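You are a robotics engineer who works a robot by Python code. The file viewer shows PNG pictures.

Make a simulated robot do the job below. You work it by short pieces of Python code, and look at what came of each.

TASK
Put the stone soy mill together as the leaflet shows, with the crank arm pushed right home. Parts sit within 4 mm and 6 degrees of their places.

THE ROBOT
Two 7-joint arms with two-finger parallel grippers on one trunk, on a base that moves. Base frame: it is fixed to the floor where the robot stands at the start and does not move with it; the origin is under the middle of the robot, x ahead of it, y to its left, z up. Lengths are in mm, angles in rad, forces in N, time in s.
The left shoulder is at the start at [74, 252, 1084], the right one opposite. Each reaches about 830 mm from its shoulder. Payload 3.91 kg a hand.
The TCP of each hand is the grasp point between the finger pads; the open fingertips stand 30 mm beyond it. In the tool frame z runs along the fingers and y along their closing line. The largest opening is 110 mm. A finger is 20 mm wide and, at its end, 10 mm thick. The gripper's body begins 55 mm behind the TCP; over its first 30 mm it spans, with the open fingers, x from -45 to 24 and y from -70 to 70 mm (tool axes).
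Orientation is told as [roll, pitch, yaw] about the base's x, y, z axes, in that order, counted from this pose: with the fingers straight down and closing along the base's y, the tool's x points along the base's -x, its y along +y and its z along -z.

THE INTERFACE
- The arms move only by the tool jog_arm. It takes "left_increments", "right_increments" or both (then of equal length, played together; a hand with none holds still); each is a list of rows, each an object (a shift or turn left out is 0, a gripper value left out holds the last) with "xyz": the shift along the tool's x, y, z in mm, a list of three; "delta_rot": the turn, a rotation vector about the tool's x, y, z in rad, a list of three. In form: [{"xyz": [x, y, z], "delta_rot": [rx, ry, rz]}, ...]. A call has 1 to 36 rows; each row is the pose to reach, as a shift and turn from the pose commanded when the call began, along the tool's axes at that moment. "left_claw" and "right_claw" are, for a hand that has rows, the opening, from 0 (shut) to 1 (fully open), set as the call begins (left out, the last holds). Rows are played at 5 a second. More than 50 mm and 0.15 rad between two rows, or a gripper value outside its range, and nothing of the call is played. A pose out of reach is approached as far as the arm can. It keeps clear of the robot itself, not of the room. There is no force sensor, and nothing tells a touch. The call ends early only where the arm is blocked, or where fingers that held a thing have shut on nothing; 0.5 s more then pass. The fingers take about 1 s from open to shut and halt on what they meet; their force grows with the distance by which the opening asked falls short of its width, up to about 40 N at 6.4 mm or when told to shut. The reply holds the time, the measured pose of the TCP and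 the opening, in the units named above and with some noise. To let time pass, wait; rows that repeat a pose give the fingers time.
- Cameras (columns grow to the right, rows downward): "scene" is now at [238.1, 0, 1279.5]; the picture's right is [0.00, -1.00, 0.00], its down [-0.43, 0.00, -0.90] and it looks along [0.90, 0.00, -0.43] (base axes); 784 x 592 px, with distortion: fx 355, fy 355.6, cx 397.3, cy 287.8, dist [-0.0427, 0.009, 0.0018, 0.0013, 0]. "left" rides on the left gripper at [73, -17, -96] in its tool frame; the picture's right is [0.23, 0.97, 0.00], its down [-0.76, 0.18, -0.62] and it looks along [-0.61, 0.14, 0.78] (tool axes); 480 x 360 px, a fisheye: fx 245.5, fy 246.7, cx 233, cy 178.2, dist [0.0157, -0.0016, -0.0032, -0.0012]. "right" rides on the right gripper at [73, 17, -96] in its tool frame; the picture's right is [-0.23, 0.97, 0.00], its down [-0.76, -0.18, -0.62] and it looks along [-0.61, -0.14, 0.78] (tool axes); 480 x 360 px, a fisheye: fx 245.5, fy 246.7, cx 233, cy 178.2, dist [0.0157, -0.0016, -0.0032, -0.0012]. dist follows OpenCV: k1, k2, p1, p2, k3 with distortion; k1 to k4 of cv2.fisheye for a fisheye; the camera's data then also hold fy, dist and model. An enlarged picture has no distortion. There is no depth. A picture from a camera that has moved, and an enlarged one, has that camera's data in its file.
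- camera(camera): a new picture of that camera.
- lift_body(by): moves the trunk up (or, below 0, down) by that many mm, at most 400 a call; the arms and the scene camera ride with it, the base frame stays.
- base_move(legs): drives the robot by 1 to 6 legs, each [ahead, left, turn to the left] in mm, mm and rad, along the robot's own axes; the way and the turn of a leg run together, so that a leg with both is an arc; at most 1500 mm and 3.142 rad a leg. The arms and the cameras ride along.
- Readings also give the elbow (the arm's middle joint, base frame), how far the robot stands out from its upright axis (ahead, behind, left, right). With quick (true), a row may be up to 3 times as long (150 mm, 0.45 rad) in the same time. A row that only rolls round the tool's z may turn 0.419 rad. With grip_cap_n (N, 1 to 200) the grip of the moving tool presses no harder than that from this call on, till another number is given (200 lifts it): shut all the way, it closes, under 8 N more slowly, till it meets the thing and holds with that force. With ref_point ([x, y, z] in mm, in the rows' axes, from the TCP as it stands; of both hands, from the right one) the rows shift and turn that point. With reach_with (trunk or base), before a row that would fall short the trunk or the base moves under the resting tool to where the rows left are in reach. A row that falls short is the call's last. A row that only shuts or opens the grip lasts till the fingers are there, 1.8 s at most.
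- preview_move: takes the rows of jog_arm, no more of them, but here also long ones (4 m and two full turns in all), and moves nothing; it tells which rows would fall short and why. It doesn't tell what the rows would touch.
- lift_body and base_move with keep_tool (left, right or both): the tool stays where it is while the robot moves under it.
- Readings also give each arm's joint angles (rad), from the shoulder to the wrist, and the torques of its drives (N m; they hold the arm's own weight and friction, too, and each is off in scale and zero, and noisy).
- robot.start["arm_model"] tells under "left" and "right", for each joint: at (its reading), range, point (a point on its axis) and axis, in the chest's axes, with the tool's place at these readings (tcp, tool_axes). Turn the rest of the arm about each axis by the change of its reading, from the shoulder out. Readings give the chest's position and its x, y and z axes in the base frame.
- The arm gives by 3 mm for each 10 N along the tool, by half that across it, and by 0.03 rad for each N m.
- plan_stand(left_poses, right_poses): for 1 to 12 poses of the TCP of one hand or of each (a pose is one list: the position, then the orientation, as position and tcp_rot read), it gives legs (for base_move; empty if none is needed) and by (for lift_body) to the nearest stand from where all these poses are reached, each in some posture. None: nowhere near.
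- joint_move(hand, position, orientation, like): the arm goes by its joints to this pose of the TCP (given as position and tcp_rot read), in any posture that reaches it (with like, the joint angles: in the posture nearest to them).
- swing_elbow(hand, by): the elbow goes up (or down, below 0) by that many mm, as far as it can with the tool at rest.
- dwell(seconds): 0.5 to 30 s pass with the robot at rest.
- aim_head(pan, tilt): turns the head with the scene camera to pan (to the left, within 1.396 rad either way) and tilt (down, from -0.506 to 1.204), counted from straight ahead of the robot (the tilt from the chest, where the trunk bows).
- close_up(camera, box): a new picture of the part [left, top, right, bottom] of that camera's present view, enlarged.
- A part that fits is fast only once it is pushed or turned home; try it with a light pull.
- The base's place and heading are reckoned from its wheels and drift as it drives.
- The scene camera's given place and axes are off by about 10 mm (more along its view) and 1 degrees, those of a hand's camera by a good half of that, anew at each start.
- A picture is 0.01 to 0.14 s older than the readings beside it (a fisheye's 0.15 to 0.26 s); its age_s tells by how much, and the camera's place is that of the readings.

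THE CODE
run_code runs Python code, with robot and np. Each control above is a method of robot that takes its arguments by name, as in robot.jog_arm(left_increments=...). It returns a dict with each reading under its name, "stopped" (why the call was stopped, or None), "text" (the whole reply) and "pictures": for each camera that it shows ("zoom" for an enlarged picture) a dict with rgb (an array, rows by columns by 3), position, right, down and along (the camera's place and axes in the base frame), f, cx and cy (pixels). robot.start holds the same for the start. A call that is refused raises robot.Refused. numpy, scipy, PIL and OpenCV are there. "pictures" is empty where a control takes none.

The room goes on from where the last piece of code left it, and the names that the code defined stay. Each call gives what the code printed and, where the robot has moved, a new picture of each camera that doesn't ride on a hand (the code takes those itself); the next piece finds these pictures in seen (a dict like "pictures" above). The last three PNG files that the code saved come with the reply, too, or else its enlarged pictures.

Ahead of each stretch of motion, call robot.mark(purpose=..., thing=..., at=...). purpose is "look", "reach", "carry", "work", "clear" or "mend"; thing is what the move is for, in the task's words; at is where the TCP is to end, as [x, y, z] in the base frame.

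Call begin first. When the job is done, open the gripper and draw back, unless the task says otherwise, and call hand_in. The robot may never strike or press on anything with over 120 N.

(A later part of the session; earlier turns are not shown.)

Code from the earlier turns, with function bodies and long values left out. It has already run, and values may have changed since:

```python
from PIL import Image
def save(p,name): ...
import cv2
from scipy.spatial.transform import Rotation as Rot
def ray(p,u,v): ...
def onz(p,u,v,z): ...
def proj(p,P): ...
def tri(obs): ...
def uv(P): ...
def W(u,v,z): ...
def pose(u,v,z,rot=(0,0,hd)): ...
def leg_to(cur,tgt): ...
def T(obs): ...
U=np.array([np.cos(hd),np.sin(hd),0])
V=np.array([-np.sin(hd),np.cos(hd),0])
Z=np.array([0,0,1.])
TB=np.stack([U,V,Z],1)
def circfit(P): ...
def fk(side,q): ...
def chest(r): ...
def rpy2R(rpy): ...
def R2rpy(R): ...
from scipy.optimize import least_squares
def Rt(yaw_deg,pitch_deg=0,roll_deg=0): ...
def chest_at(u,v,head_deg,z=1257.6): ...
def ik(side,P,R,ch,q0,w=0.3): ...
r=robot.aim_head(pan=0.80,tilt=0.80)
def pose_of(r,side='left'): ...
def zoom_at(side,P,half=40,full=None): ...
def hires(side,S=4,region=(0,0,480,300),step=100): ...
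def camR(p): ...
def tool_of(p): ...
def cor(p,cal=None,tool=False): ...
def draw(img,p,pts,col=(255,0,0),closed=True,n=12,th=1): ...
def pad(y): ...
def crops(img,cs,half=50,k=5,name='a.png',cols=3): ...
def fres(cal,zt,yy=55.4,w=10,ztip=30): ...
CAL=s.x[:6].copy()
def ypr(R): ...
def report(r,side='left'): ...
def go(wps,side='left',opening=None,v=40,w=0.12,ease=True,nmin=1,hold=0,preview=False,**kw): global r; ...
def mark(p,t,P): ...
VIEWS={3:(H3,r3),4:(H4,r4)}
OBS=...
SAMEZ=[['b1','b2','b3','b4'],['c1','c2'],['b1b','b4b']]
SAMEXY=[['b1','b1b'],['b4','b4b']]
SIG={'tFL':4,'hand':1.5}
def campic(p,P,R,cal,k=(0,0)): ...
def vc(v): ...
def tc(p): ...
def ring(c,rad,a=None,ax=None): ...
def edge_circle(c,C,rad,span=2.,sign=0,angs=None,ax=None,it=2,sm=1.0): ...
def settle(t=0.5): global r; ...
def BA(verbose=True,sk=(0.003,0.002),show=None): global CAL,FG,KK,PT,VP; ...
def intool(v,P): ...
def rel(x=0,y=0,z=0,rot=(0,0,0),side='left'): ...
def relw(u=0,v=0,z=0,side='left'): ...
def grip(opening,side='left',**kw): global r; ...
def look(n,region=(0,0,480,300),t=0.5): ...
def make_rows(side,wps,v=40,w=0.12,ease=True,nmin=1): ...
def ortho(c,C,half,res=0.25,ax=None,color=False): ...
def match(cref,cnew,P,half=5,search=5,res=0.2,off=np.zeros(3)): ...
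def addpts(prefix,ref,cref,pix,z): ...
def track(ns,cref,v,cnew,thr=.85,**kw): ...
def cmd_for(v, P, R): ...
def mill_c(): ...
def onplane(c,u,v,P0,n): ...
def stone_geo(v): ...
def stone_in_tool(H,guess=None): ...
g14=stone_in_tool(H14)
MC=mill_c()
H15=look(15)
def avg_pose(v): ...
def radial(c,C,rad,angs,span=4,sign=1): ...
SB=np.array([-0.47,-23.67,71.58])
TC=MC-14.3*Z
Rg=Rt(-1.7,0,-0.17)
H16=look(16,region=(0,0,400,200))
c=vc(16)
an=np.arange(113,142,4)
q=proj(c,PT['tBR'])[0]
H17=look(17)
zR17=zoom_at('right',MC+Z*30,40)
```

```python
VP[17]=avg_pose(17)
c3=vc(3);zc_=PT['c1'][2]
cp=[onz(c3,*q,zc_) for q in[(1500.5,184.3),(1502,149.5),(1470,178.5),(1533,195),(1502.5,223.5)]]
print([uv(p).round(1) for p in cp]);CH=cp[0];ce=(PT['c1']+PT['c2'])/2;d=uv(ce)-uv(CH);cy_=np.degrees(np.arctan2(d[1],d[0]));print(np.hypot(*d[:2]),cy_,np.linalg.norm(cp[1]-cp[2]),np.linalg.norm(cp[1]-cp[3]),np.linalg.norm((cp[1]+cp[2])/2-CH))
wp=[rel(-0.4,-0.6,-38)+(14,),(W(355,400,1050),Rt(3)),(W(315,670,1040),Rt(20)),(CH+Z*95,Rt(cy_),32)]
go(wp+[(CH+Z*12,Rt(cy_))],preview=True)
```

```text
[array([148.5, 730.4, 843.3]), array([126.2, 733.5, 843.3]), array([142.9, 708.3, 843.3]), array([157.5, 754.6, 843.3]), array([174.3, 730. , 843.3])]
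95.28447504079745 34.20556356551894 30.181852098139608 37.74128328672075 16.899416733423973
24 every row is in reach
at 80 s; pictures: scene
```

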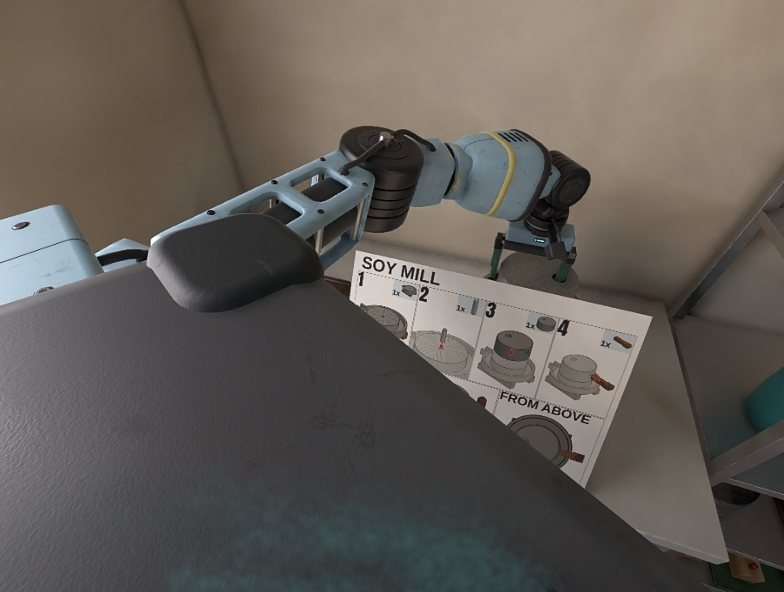

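```python
go([rel(-0.4,-0.6,-42)],v=14,ease=False)
mark('reach','crank arm',CH+Z*13)
go([(W(355,400,1050),Rt(3)),(W(315,670,1040),Rt(20)),(CH+Z*95,Rt(cy_),32)],opening=52)
H18=look(18);save(H18,'a.png')
zR18=zoom_at('right',MC+Z*30,40);Image.fromarray(zR18['rgb']).resize((960,960),Image.LANCZOS).save('b.png')
zS18=zoom_at('scene',MC+Z*60,50);save(zS18,'c.png')
```

```text
t 82.1 pos [ 356.1  302.1 1016.2] rpy [-0.06  0.   -1.43] err [ 0.  -0.6 -1.3] rot err [0.002 0.003 0.003] open 110.0
  q [1.728, 0.391, -1.772, 0.883, 1.702, -1.419, 0.963] tau [32.65, -0.13, 6.08, -0.88, -0.13, 0.1, 0.01] elbow [ 165.  542. 1249.] chest [-302.3  395.9 1257. ] stopped None {"left joints allow a turn about the tool's z of": [3.84, -2.094]}
t 86.1 pos [148.7 731.8 939.3] rpy [-0.06  0.06 34.09] err [0.2 1.4 1. ] rot err [-0.001  0.    -0.002] open 52.2
  q [1.796, 1.859, -2.056, 2.142, 1.323, -1.239, 1.429] tau [3.61, -1.35, 7.21, 1.16, 0.02, 0.05, -0.13] elbow [ -64.  927. 1235.] chest [-303.8  396.7 1257.6] stopped None {"left joints allow a turn about the tool's z of": [4.363, -1.571]}
t 86.6 pos [148.9 731.7 939.5] rpy [-0.06  0.17 34.09] err [0.3 1.4 1.2] rot err [-0.003  0.002 -0.002] open 52.2
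  q [1.796, 1.859, -2.056, 2.142, 1.325, -1.241, 1.429] tau [4.51, -1.98, 7.1, 0.68, -0.06, 0.05, -0.09] elbow [ -64.  927. 1235.] chest [-303.7  396.6 1257.6] stopped None {}
at 87 s; pictures: scene, a.png, b.png, c.png
```

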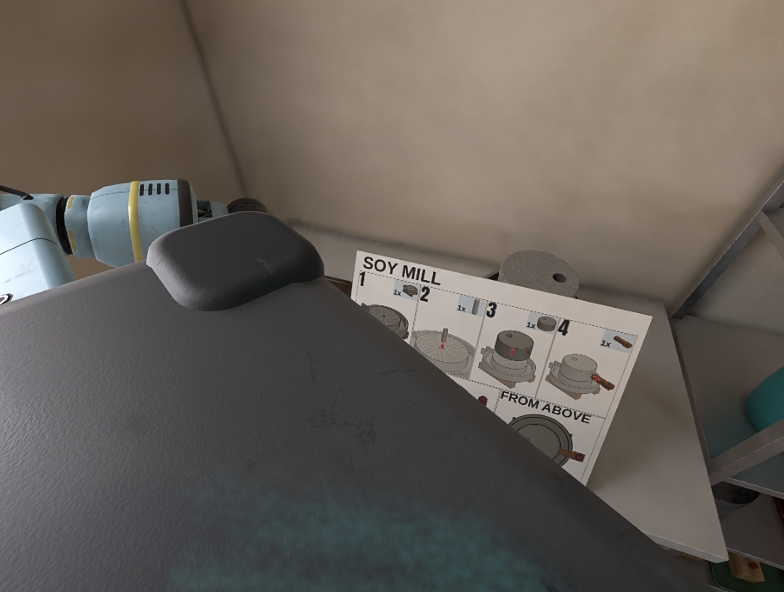

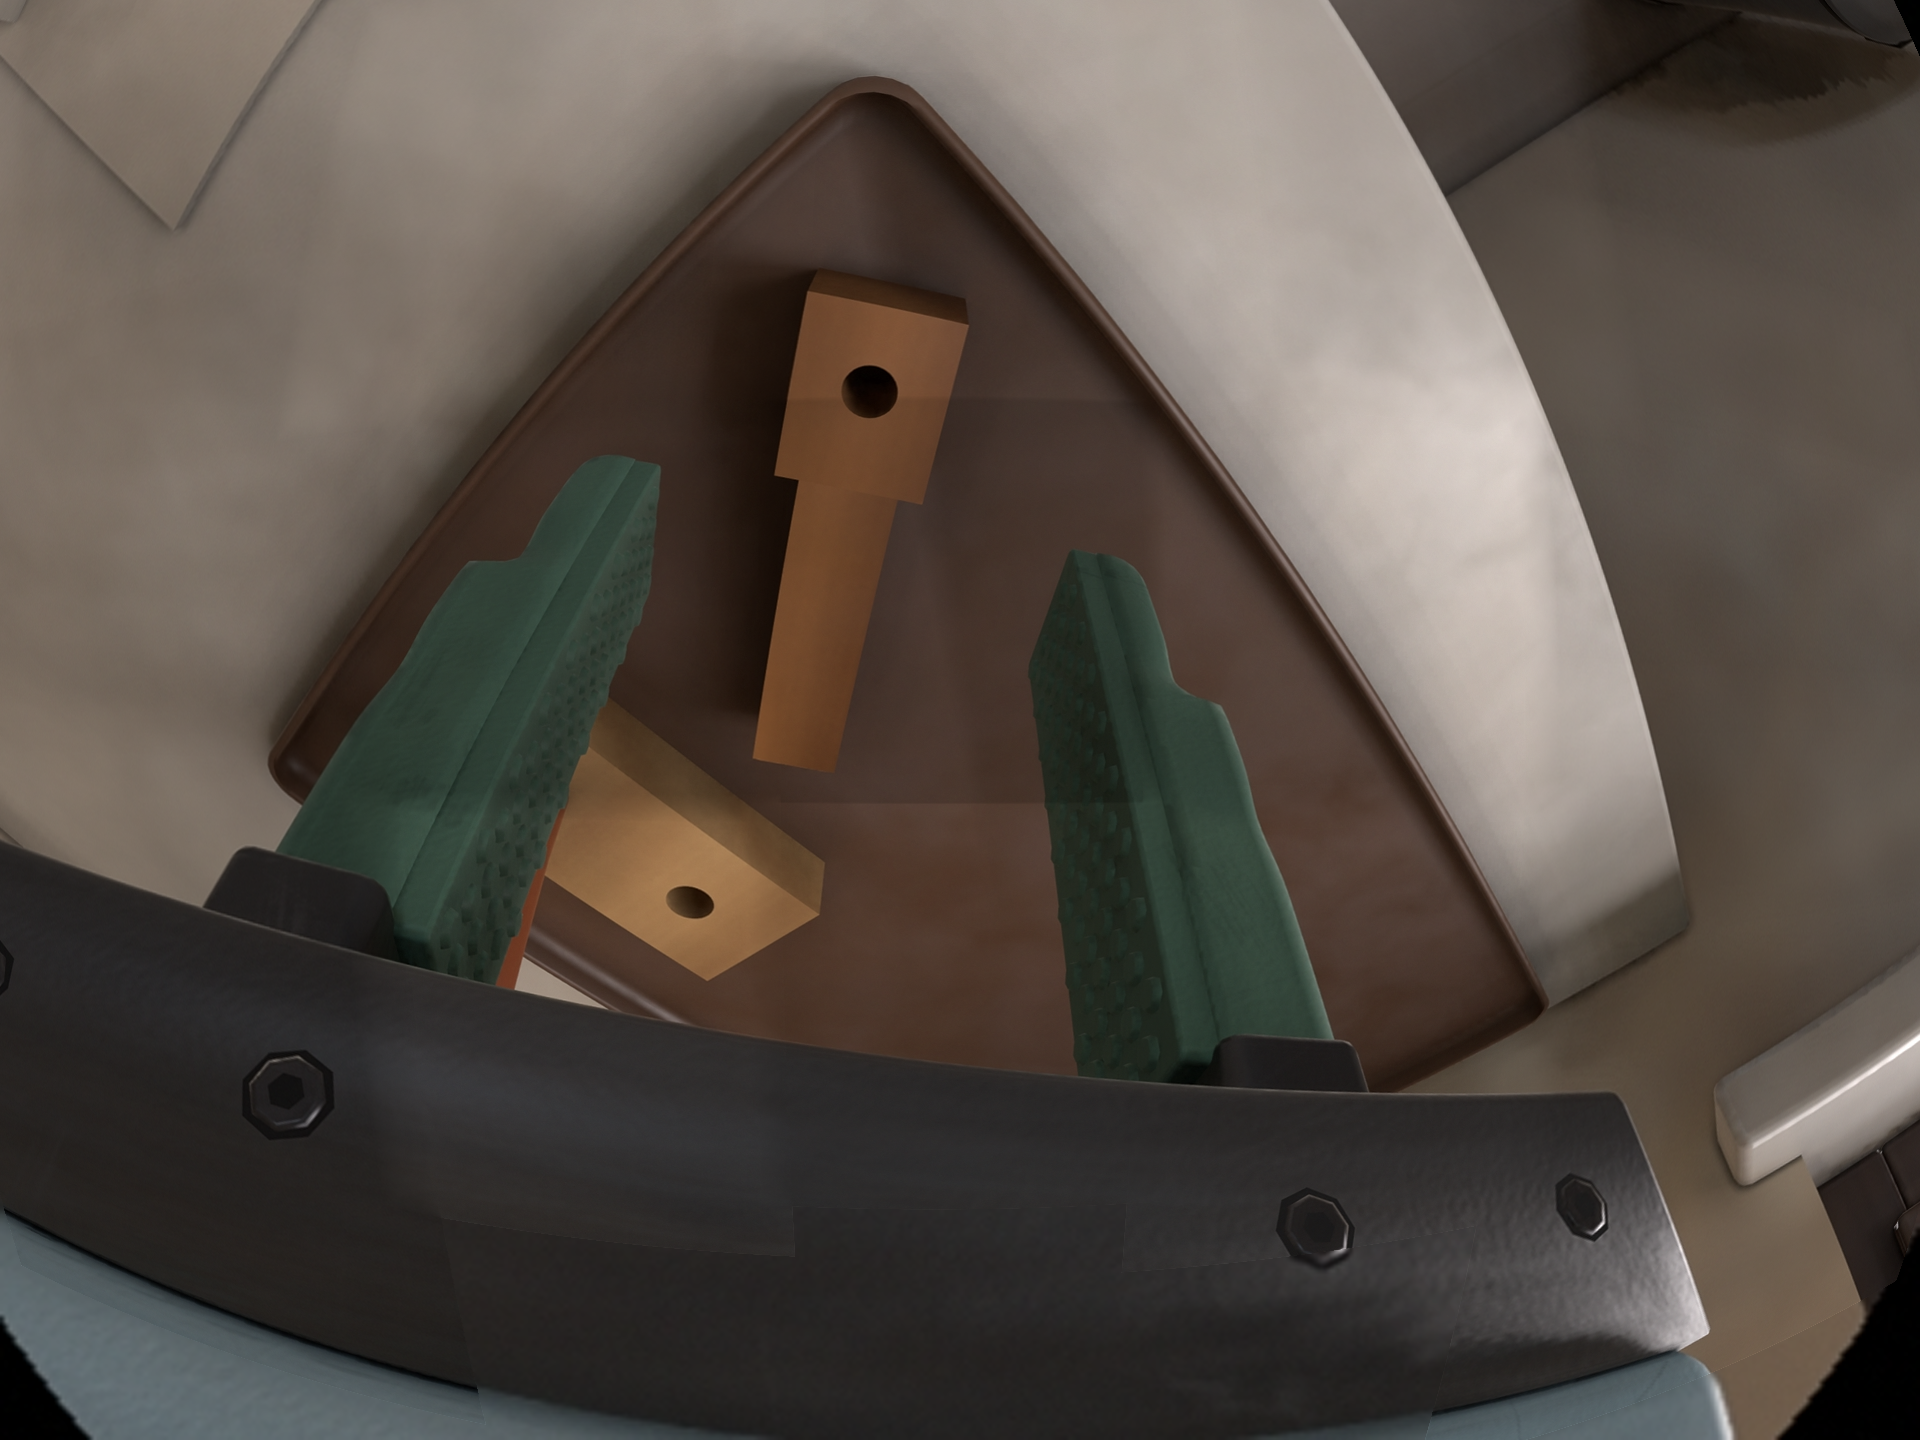

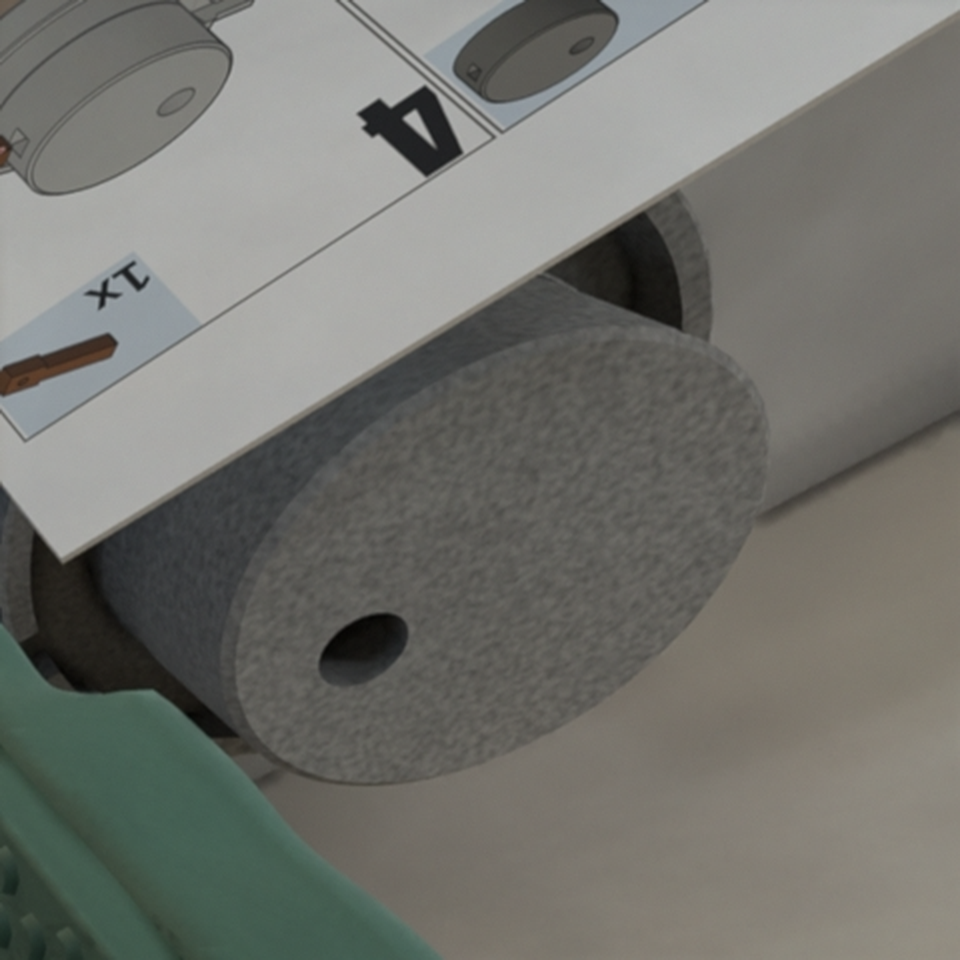

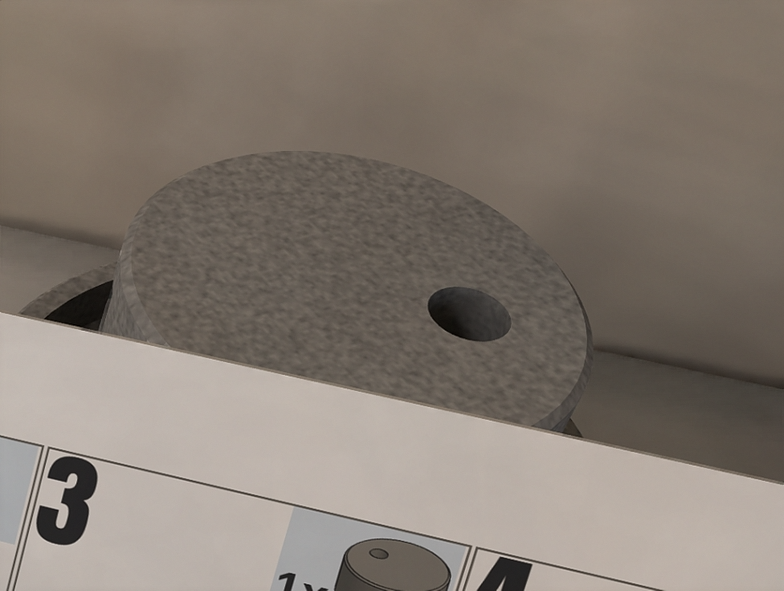

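```python
def subpix(H,pts,w=7):
    g=cv2.GaussianBlur(H['rgb'].astype(np.float32)[...,0],(0,0),1.0)
    return cv2.cornerSubPix(g,np.array(pts,np.float32).reshape(-1,1,2),(w,w),(1,1),(3,40,.01))[:,0].astype(float)
names=['h1','h2','h3','h4','c1','c2','b3','b4','b4b','h1b','h2b']
px=subpix(H18,[(969,324),(807,291),(923,504),(774,475),(753,758),(835,773),(707,980),(819,914),(825,863),(966,298),(818,268)])
print(px.round(1).tolist())
for n,q in zip(['h1','h2','h3','h4','h1b','h2b'],[(1502,149.5),(1470,178.5),(1533,195),(1502.5,223.5),(1487,145),(1455.5,173.5)]): OBS[n]={3:q};SIG[n]=.8
for n,q in zip(names,px): OBS[n][18]=tuple(q)
SAMEZ[1]=['c1','c2','h1','h2','h3','h4'];SAMEZ[2]=['b1b','b4b','h1b','h2b'];SAMEXY+=[['h1','h1b'],['h2','h2b']]
ALLV=dict(VIEWS);VP17=VP[17]
for v in(14,15,16,17): VIEWS.pop(v,None)
BA(show=names+['hand'])
c18=vc(18);e=edge_circle(c18,onz(c18,869,391,PT['h1'][2]),5.3,span=1,sign=1);print(uv(e[0]),e[1:]);CH=e[0]
for n in['h1','h2','h3','h4','c1','c2']: print(n,intool(18,PT[n]))
print(intool(18,CH))
```

```text
[[968.6, 324.7], [806.9, 290.9], [921.9, 504.3], [773.8, 474.9], [752.2, 757.6], [833.4, 771.9], [706.7, 980.6], [818.9, 914.3], [824.3, 861.8], [965.3, 299.2], [818.1, 268.4]]
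cal [-7.3638, 12.7108, 14.5191, -0.0019, 0.0047, -0.0065, -44.275, 0.5825, 9.7328, -0.0002, 0.0005] sd [0.2423, 0.1514, 0.357, 0.0009, 0.0011, 0.0009, 0.2672, 0.114, 0.0723, 0.0011, 0.0012] chi2 145.0 419
('pose', 8) [ 1.4  1.3  1.6  0.4 -0.1 -0.6  0.6  0.5 -2.3  0.5  0.2  1. ]
b3 [313.  824.8 842.9] [0.4 0.3 0.6]
b4 [263.  826.  842.9] [0.4 0.3 0.6]
b4b [263.  826.  822.9] [0.4 0.3 0.6]
hand [285.8 742.5 927.7] [0.6 0.7 1.2]
c1 [233.  775.7 842.7] [0.4 0.3 0.6]
c2 [221.7 792.3 842.7] [0.4 0.3 0.6]
h1 [126.3 733.4 842.7] [0.4 0.3 0.6]
h2 [143.3 708.6 842.7] [0.4 0.3 0.6]
h3 [157.7 754.8 842.7] [0.4 0.3 0.6]
h4 [174.7 730.  842.7] [0.4 0.3 0.6]
h1b [126.3 733.5 822.9] [0.4 0.3 0.6]
h2b [143.3 708.6 822.9] [0.4 0.3 0.6]
view 11 [212.7 964.7 981.2] [ 0.1   0.2  53.56]
view 12 [215.6 968.  925.3] [-0.14 -0.09 51.22]
view 13 [215.8 965.3 895.9] [-0.14 -0.12 51.22]
view 18 [148.4 732.4 938.7] [-0.02  0.14 34.15]
[148.815 730.57  842.686] (np.float64(5.298958027072604), np.float64(0.0046809627458572756))
h1 [17.482 13.317 96.103]
h2 [ 17.352 -16.82   96.118]
h3 [-20.523  13.395  96.004]
h4 [-20.608 -16.686  96.005]
c1 [-94.567 -11.605  95.825]
c2 [-94.505   8.474  95.848]
[ 0.456 -1.71  96.065]
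at 87 s; pictures: none, as the robot has not moved
```

```python
go([rel(0.45,-1.7,83.0)],v=24)
grip(0)
H19=hires('left',region=(120,50,320,300),step=100);r19=r
Image.fromarray(H19['rgb'][250:1150,480:1280]).resize((1200,1350),Image.LANCZOS).save('a.png')
SD=Rot.from_euler('z',np.radians(87.5)).as_matrix()@U   # socket direction
wp=[relw(z=40)+(16,),(W(205,735,1000),Rt(15),35),(W(345,640,1020),Rt(-55)),(MC+SD*195+Z*70,Rt(-92.5),28)]
go(wp+[(MC+SD*130+Z*58,Rt(-92.5))],preview=True,w=.13)
```

```text
t 88.0 pos [147.1 727.8 855.7] rpy [ 0.06  0.23 33.98] err [-2.  -0.9  0.4] rot err [-0.001  0.004 -0.004] open 52.2
  q [1.672, 1.681, -2.239, 2.007, 1.229, -0.932, 1.536] tau [6.58, 0.99, 6.3, 0.77, -0.22, 0.09, -0.02] elbow [ -16.  905. 1238.] chest [-303.6  396.6 1257.6] stopped None {"left joints allow a turn about the tool's z of": [4.538, -1.396]}
t 88.8 pos [147.  727.9 855.9] rpy [-0.06  0.17 34.09] err [-2.1 -0.8  0.6] rot err [-0.003  0.002 -0.002] open 29.0
  q [1.672, 1.682, -2.238, 2.007, 1.229, -0.932, 1.536] tau [6.05, -0.25, 5.94, 0.86, -0.15, 0.06, -0.01] elbow [ -16.  905. 1238.] chest [-303.7  396.6 1257.6] stopped None {"left joints allow a turn about the tool's z of": [4.538, -1.396]}
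25 every row is in reach
at 89 s; pictures: scene, a.png
```

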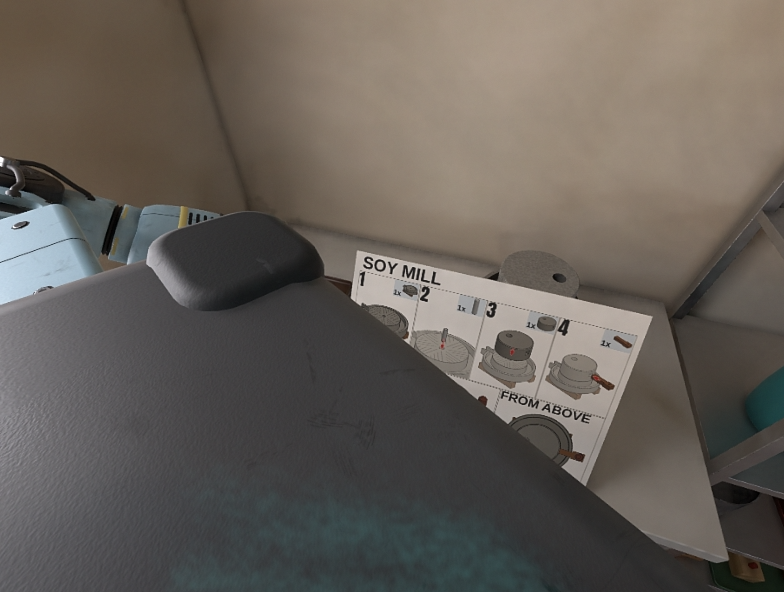

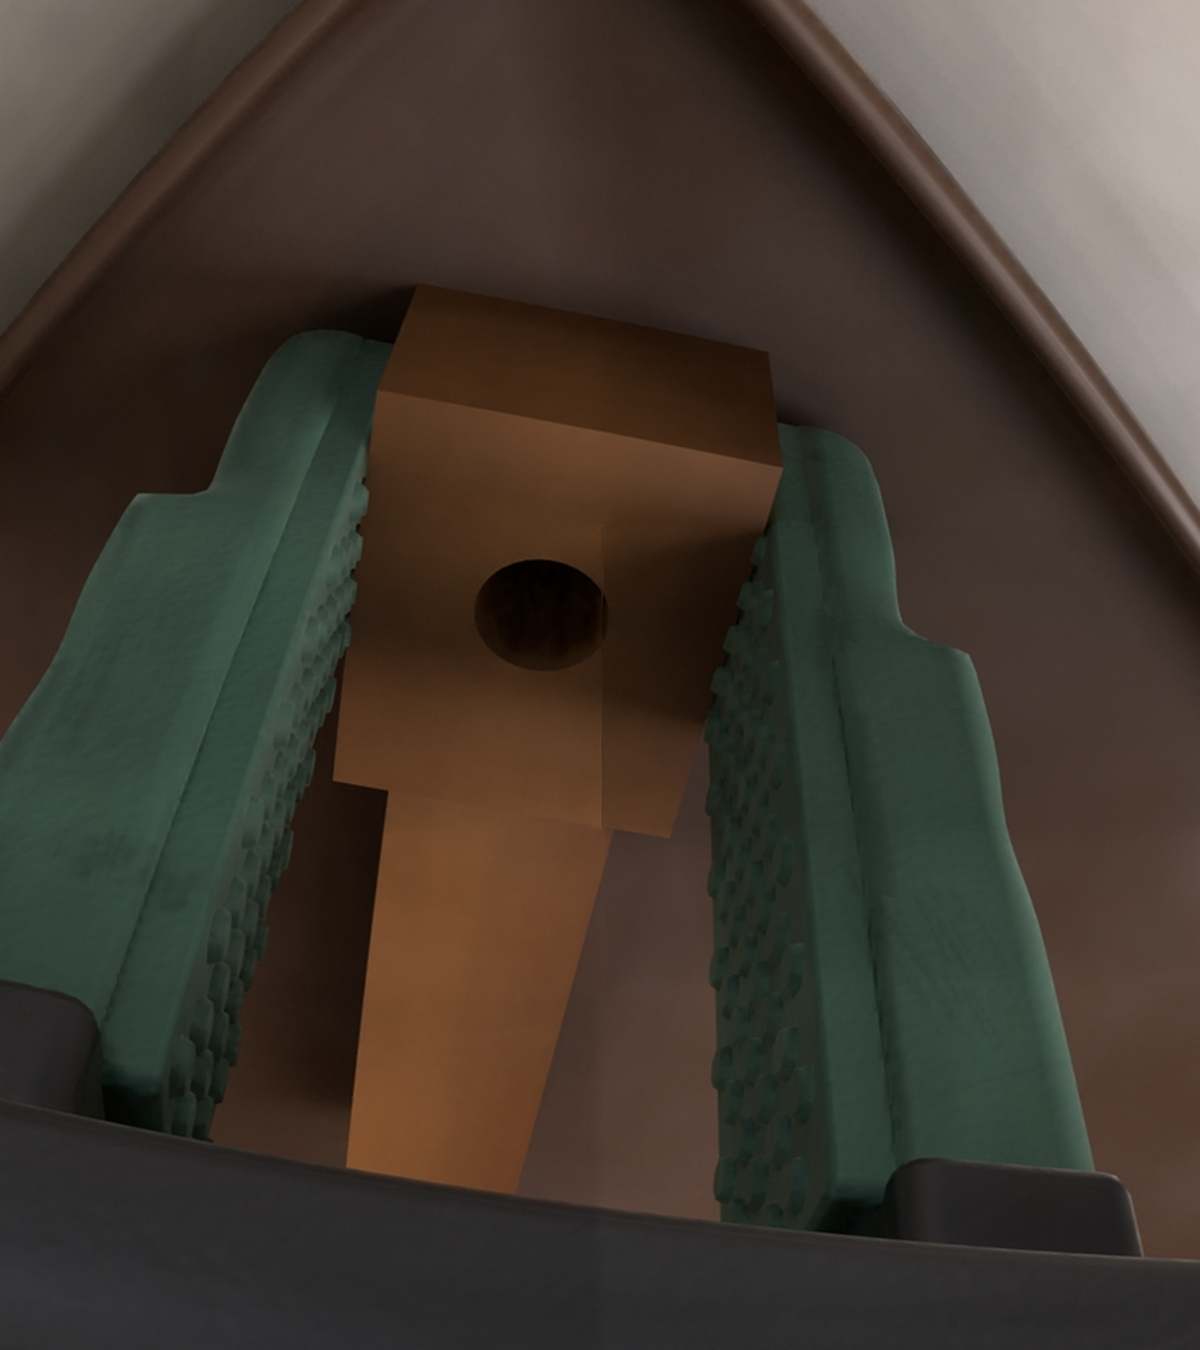

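```python
mark('carry','crank arm',MC+SD*180+Z*57)
wp=[relw(z=40)+(16,),(W(200,735,1000),Rt(22),35),(W(335,650,1020),Rt(-15)),(W(365,500,1005),Rt(-46),32)]
go(wp,w=.13)
H20=look(20);save(H20,'a.png')
```

```text
t 93.0 pos [ 364.9  498.5 1003.9] rpy [ -0.17  -0.06 -45.84] err [-0.1 -1.5 -1.1] rot err [-0.003  0.002  0.003] open 29.0
  q [1.71, 0.929, -1.737, 1.318, 1.611, -1.395, 0.091] tau [25.31, -0.12, 8.19, -0.37, 0.06, 0.15, -0.1] elbow [ 149.  715. 1244.] chest [-302.8  397.6 1257. ] stopped None {"left joints allow a turn about the tool's z of": [2.967, -2.793]}
t 93.5 pos [ 364.7  498.5 1003.8] rpy [ -0.17  -0.06 -45.84] err [-0.3 -1.5 -1.2] rot err [-0.003  0.002  0.003] open 29.0
  q [1.709, 0.929, -1.737, 1.319, 1.611, -1.395, 0.091] tau [25.46, 0.25, 7.94, -0.61, -0.14, 0.07, -0.01] elbow [ 149.  715. 1244.] chest [-302.7  397.6 1257. ] stopped None {}
at 93 s; pictures: scene, a.png
```

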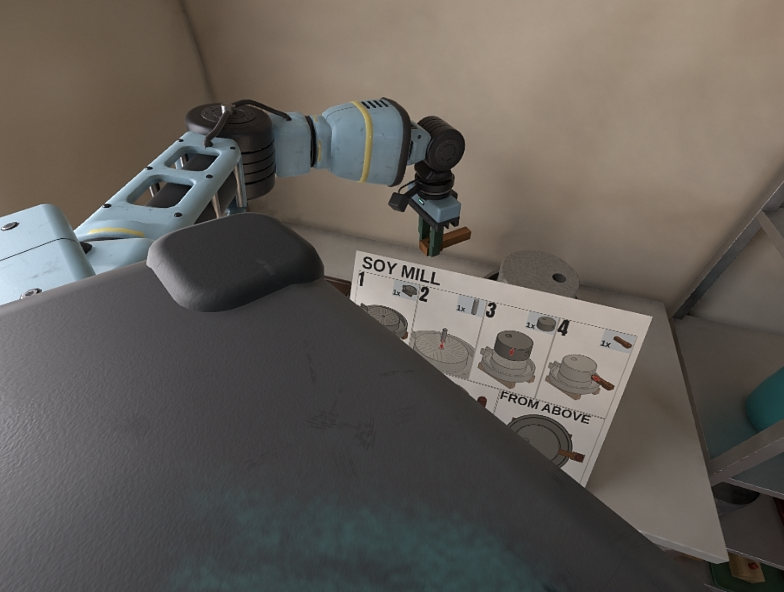

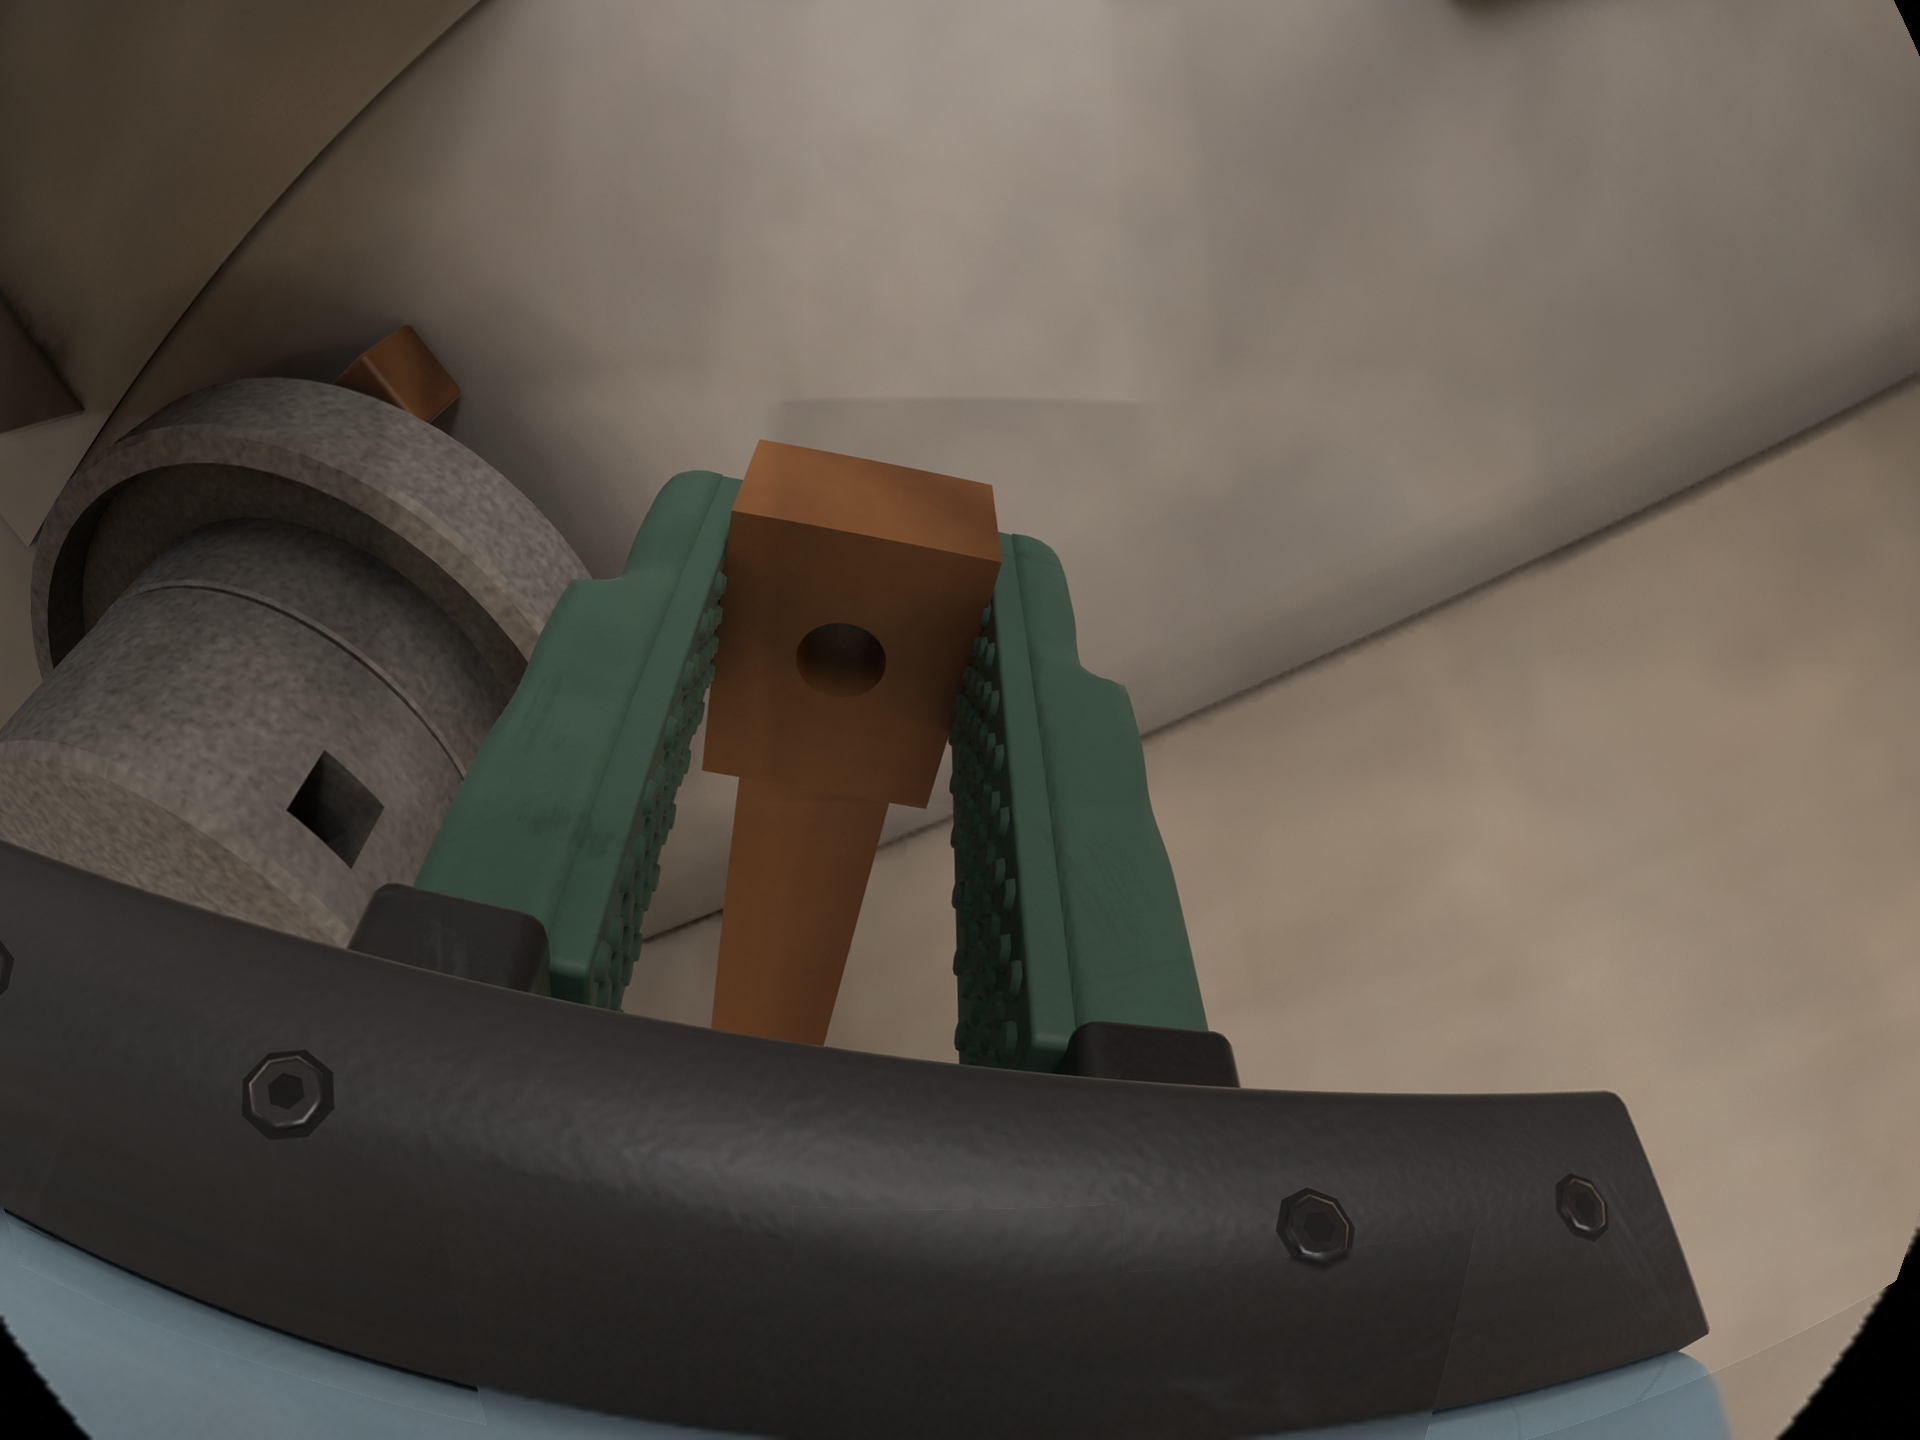

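```python
def edge_pts(c,C,rad,angs,span=3,sign=1):
    d=radial(c,C,rad,angs,span,sign);return proj(c,C+((rad+d)*np.array([np.cos(np.radians(angs)),np.sin(np.radians(angs))])).T@np.array([U,V]))
def oncyl(c,u,v,C,rad):
    o,d=ray(c,u,v);o2=(o-C)[:2];d2=d[:2];a=d2@d2;b=2*o2@d2;cc=o2@o2-rad**2
    return o+d*(-b-np.sqrt(b*b-4*a*cc))/(2*a)
VP[20]=avg_pose(20);c=vc(20);print(uv(VP[20][0]),ypr(VP[20][1]))
MC=mill_c()
# rim geometry from the earlier views
for zr in(-14.6,-14.3,-14.0):
    print(zr,[((uv(e[0])-uv(MC)).round(2),round(e[1],2)) for e in [edge_circle(vc(v),MC+zr*Z,102,span=3,sign=1,angs=np.r_[np.arange(-80,-50,3),np.arange(15,135,3),np.arange(200,255,3)]) for v in(8,9)]])
TC=MC-14.2*Z;RR=101.8
an=np.arange(86,190,3);print(radial(c,TC,RR,an))
def register(v,arcs,prior=(.6,.0015)):
    H=VIEWS[v][0];P0,R0_=avg_pose(v);VP[v]=(P0,R0_)
    for it in range(2):
        c=vc(v);E=[(C,rad,edge_pts(c,C,rad,an,3 if it==0 else 1.2,sg)) for C,rad,an,sg in arcs]
        def f(x):
            c=campic(H,P0+x[:3],Rot.from_rotvec(x[3:]).as_matrix()@R0_,CAL,KK)
            return np.r_[np.concatenate([[(np.linalg.norm(onz(c,*q,C[2])-C)-rad)/.15 for q in Q] for C,rad,Q in E]),x[:3]/prior[0],x[3:]/prior[1]]
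        s=least_squares(f,np.zeros(6),x_scale=[1,1,1,.003,.003,.003],loss='soft_l1',f_scale=2);VP[v]=(P0+s.x[:3],Rot.from_rotvec(s.x[3:]).as_matrix()@R0_)
    print('view',v,uv(VP[v][0]).round(2),ypr(VP[v][1]).round(2),'shift',(TB.T@s.x[:3]).round(2),'res',np.median(np.abs(s.fun[:-6]))*.15)
register(20,[(TC,RR,an,1)]);c=vc(20)
sk=subpix(H20,[(325,750),(384,807),(351,868),(287,809)]);print(sk)
SK=[oncyl(c,*q,MC,75) for q in sk]
for p in SK: d=uv(p)-uv(MC);print(d.round(2),np.degrees(np.arctan2(d[1],d[0])).round(2))
print(np.linalg.norm(SK[0]-SK[1]),np.linalg.norm(SK[1]-SK[2]))
CM={'h1':(17,15,0),'h2':(17,-15,0),'h3':(-21,15,0),'h4':(-21,-15,0),'h1b':(17,15,20),'h2b':(17,-15,20),'n1':(-21,10,0),'n2':(-21,-10,0)}
CPX=[(1001,561),(732,511),(926,808),(702,770),(992,485),(759,439),(889,803),(739,777)]
def crank_in_tool(H,guess=CPX):
    q=subpix(H,guess,5);X=np.array(list(CM.values()),float);ct=tc(H)
    s=least_squares(lambda x:(proj(ct,x[:3]+Rot.from_rotvec(x[3:]).apply(X))-q).ravel(),[0,0,13,0,0,0],x_scale=[1,1,1,.01,.01,.01],loss='soft_l1',f_scale=.4)
    print('crank',s.x[:3].round(2),np.degrees(s.x[3:]).round(2),'res',s.fun.round(1),'tip',(s.x[:3]+Rot.from_rotvec(s.x[3:]).apply([-97,0,10])).round(2));return s.x,q
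ck,q20=crank_in_tool(H20);_=crank_in_tool(H19)
im=np.clip(H20['rgb']*1.4,0,255).astype(np.uint8)
for dz,rad in((-14.2,RR),(0,74),(63,75),(66,72)): draw(im,c,ring(MC+dz*Z,rad,np.radians(np.arange(70,190,2))),n=2,closed=False)
Image.fromarray(im[350:1000,0:650]).resize((1300,1300),Image.LANCZOS).save('a.png')
```

```text
[ 365.352  499.881 1003.591] [ -0.16   -0.045 -45.834]
-14.6 [(array([  0.06,  -0.1 , -14.6 ]), np.float64(101.98)), (array([  0.08,  -0.06, -14.6 ]), np.float64(101.93))]
-14.3 [(array([ -0.03,  -0.07, -14.3 ]), np.float64(101.83)), (array([ -0.07,  -0.03, -14.3 ]), np.float64(101.71))]
-14.0 [(array([ -0.11,  -0.04, -14.  ]), np.float64(101.69)), (array([ -0.2 ,   0.01, -14.  ]), np.float64(101.49))]
[ 1.5   1.5   1.45  1.35  1.35  1.2   1.2   1.1   1.05  0.95  0.9   0.8   0.7   0.65  0.5   0.5   0.35  0.3   0.15  0.1  -0.05 -0.05 -0.2  -0.3
 -0.4  -0.5  -0.55 -0.7  -0.75 -0.9  -0.95 -1.05 -1.1  -1.25 -1.25]
view 20 [ 364.56  498.88 1004.02] [ -0.17  -0.07 -45.87] shift [-0.8  -1.    0.43] res 0.022486835601199573
[[324.431 749.316]
 [383.852 806.629]
 [350.577 868.783]
 [286.04  809.535]]
[-6.33 74.73 32.01] 94.84
[13.81 73.72 32.04] 79.39
[13.83 73.71 52.34] 79.37
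[-6.35 74.73 52.22] 94.85
20.168704837318973 20.304492322389724
crank [-2.44  0.07 12.66] [ 0.11 -0.17 -0.45] res [ 0.   0.1  0.  -0.1  0.4  0.  -0.  -0.   0.1  0.2 -0.4 -0.  -0.3 -0.   0.1 -0.1] tip [-99.47   0.82  22.36]
crank [-2.39  0.06 12.46] [ 0.27  0.04 -0.52] res [-0.3  0.3  0.  -0.2 -0.2 -0.  -0.2  0.7 -0.2 -0.   0.4 -0.4  0.7 -0.3  0.2  0.1] tip [-99.38   0.89  22.53]
at 93 s; pictures: a.png
```

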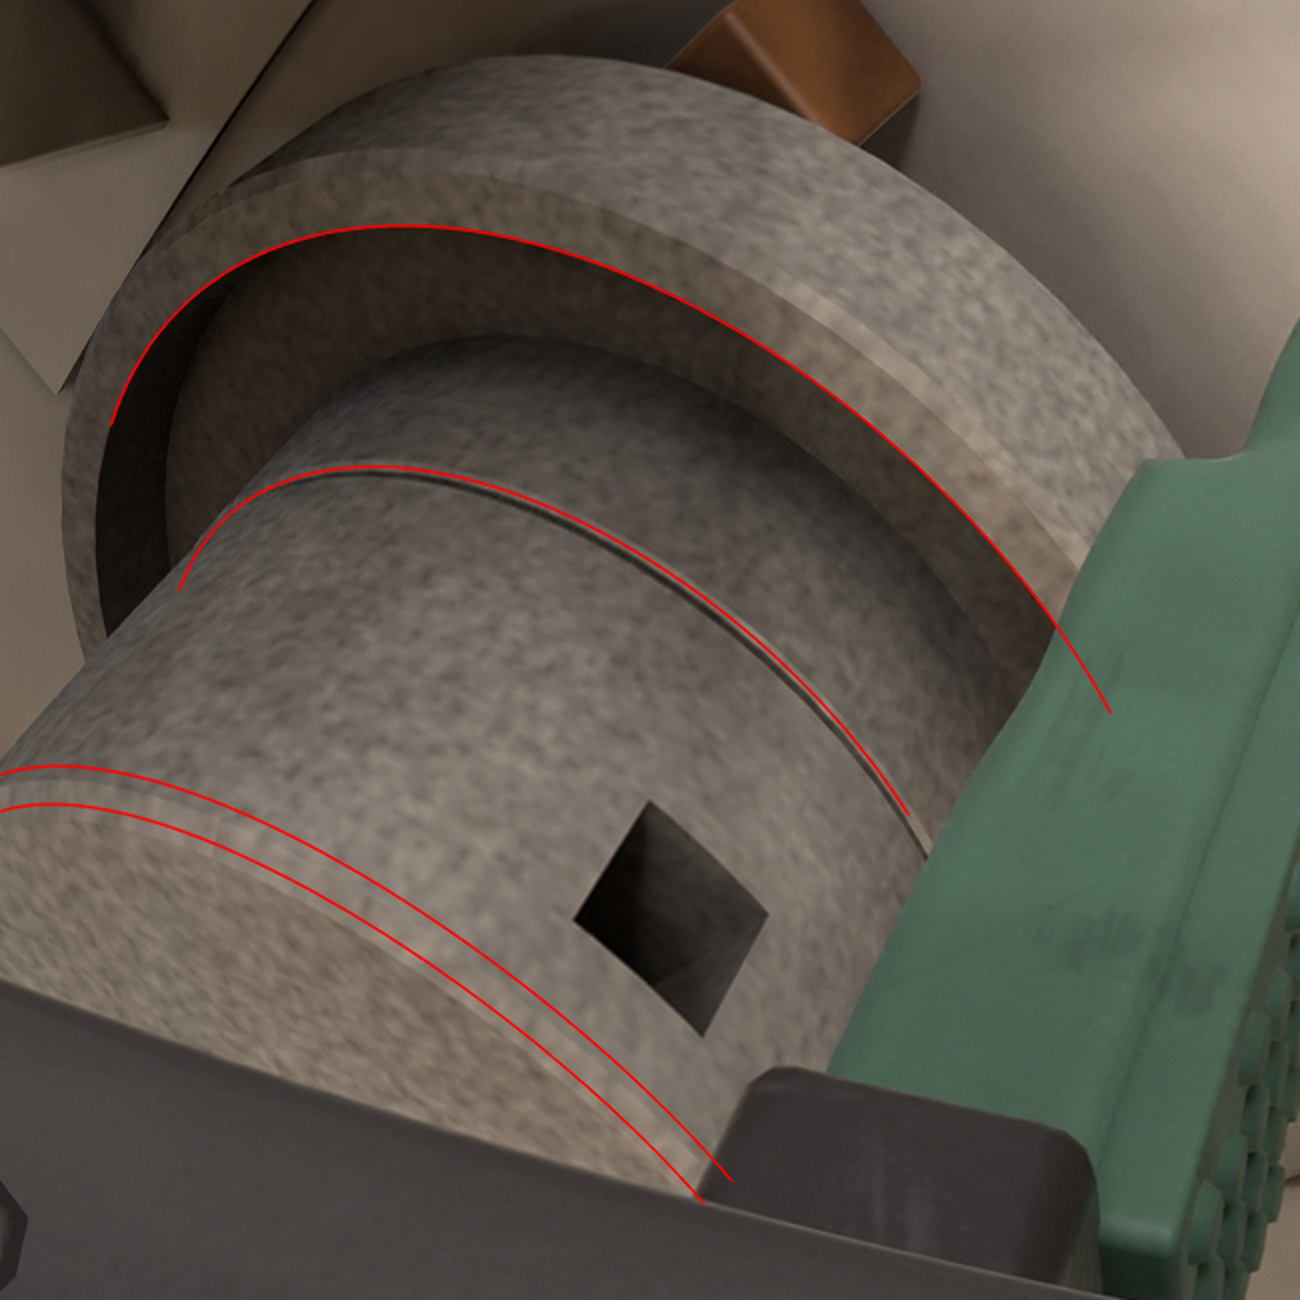

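```python
sa=87.1;SD=np.cos(np.radians(sa))*U+np.sin(np.radians(sa))*V;ST=np.cross(Z,SD)
Rk=Rot.from_rotvec(ck[3:]).as_matrix();tipT=ck[:3]+Rk@[-97,0,10]
Rg=Rt(sa-180)@Rk.T;SZ=42.15
def tcp_for(rad): return MC+SD*rad+Z*SZ-Rg@tipT
mark('carry','crank arm',tcp_for(83))
go([cmd_for(20,tcp_for(83),Rg)],v=20,w=.13)
H21=look(21);save(H21,'a.png')
zS21=zoom_at('scene',MC+SD*90+Z*50,50);save(zS21,'c.png')
```

```text
t 95.5 pos [364.7 461.9 968.4] rpy [ -0.11   0.23 -93.39] err [-0.8 -0.7 -0.8] rot err [-0.002  0.005  0.002] open 29.0
  q [1.637, 0.817, -1.737, 1.234, 1.59, -1.34, -0.705] tau [26.91, 0.33, 7.59, -0.49, -0.14, 0.16, -0.11] elbow [ 164.  683. 1229.] chest [-302.8  397.6 1257.1] stopped None {"left joints allow a turn about the tool's z of": [2.269, -3.665]}
t 96.0 pos [364.8 461.7 968.8] rpy [ -0.11   0.23 -93.28] err [-0.7 -0.9 -0.4] rot err [-0.002  0.005  0.004] open 29.0
  q [1.639, 0.817, -1.737, 1.234, 1.59, -1.342, -0.703] tau [27.74, 0.06, 7.57, -0.58, -0.06, 0.08, -0.01] elbow [ 163.  680. 1232.] chest [-302.8  397.6 1257.1] stopped None {}
at 96 s; pictures: scene, a.png, c.png
```

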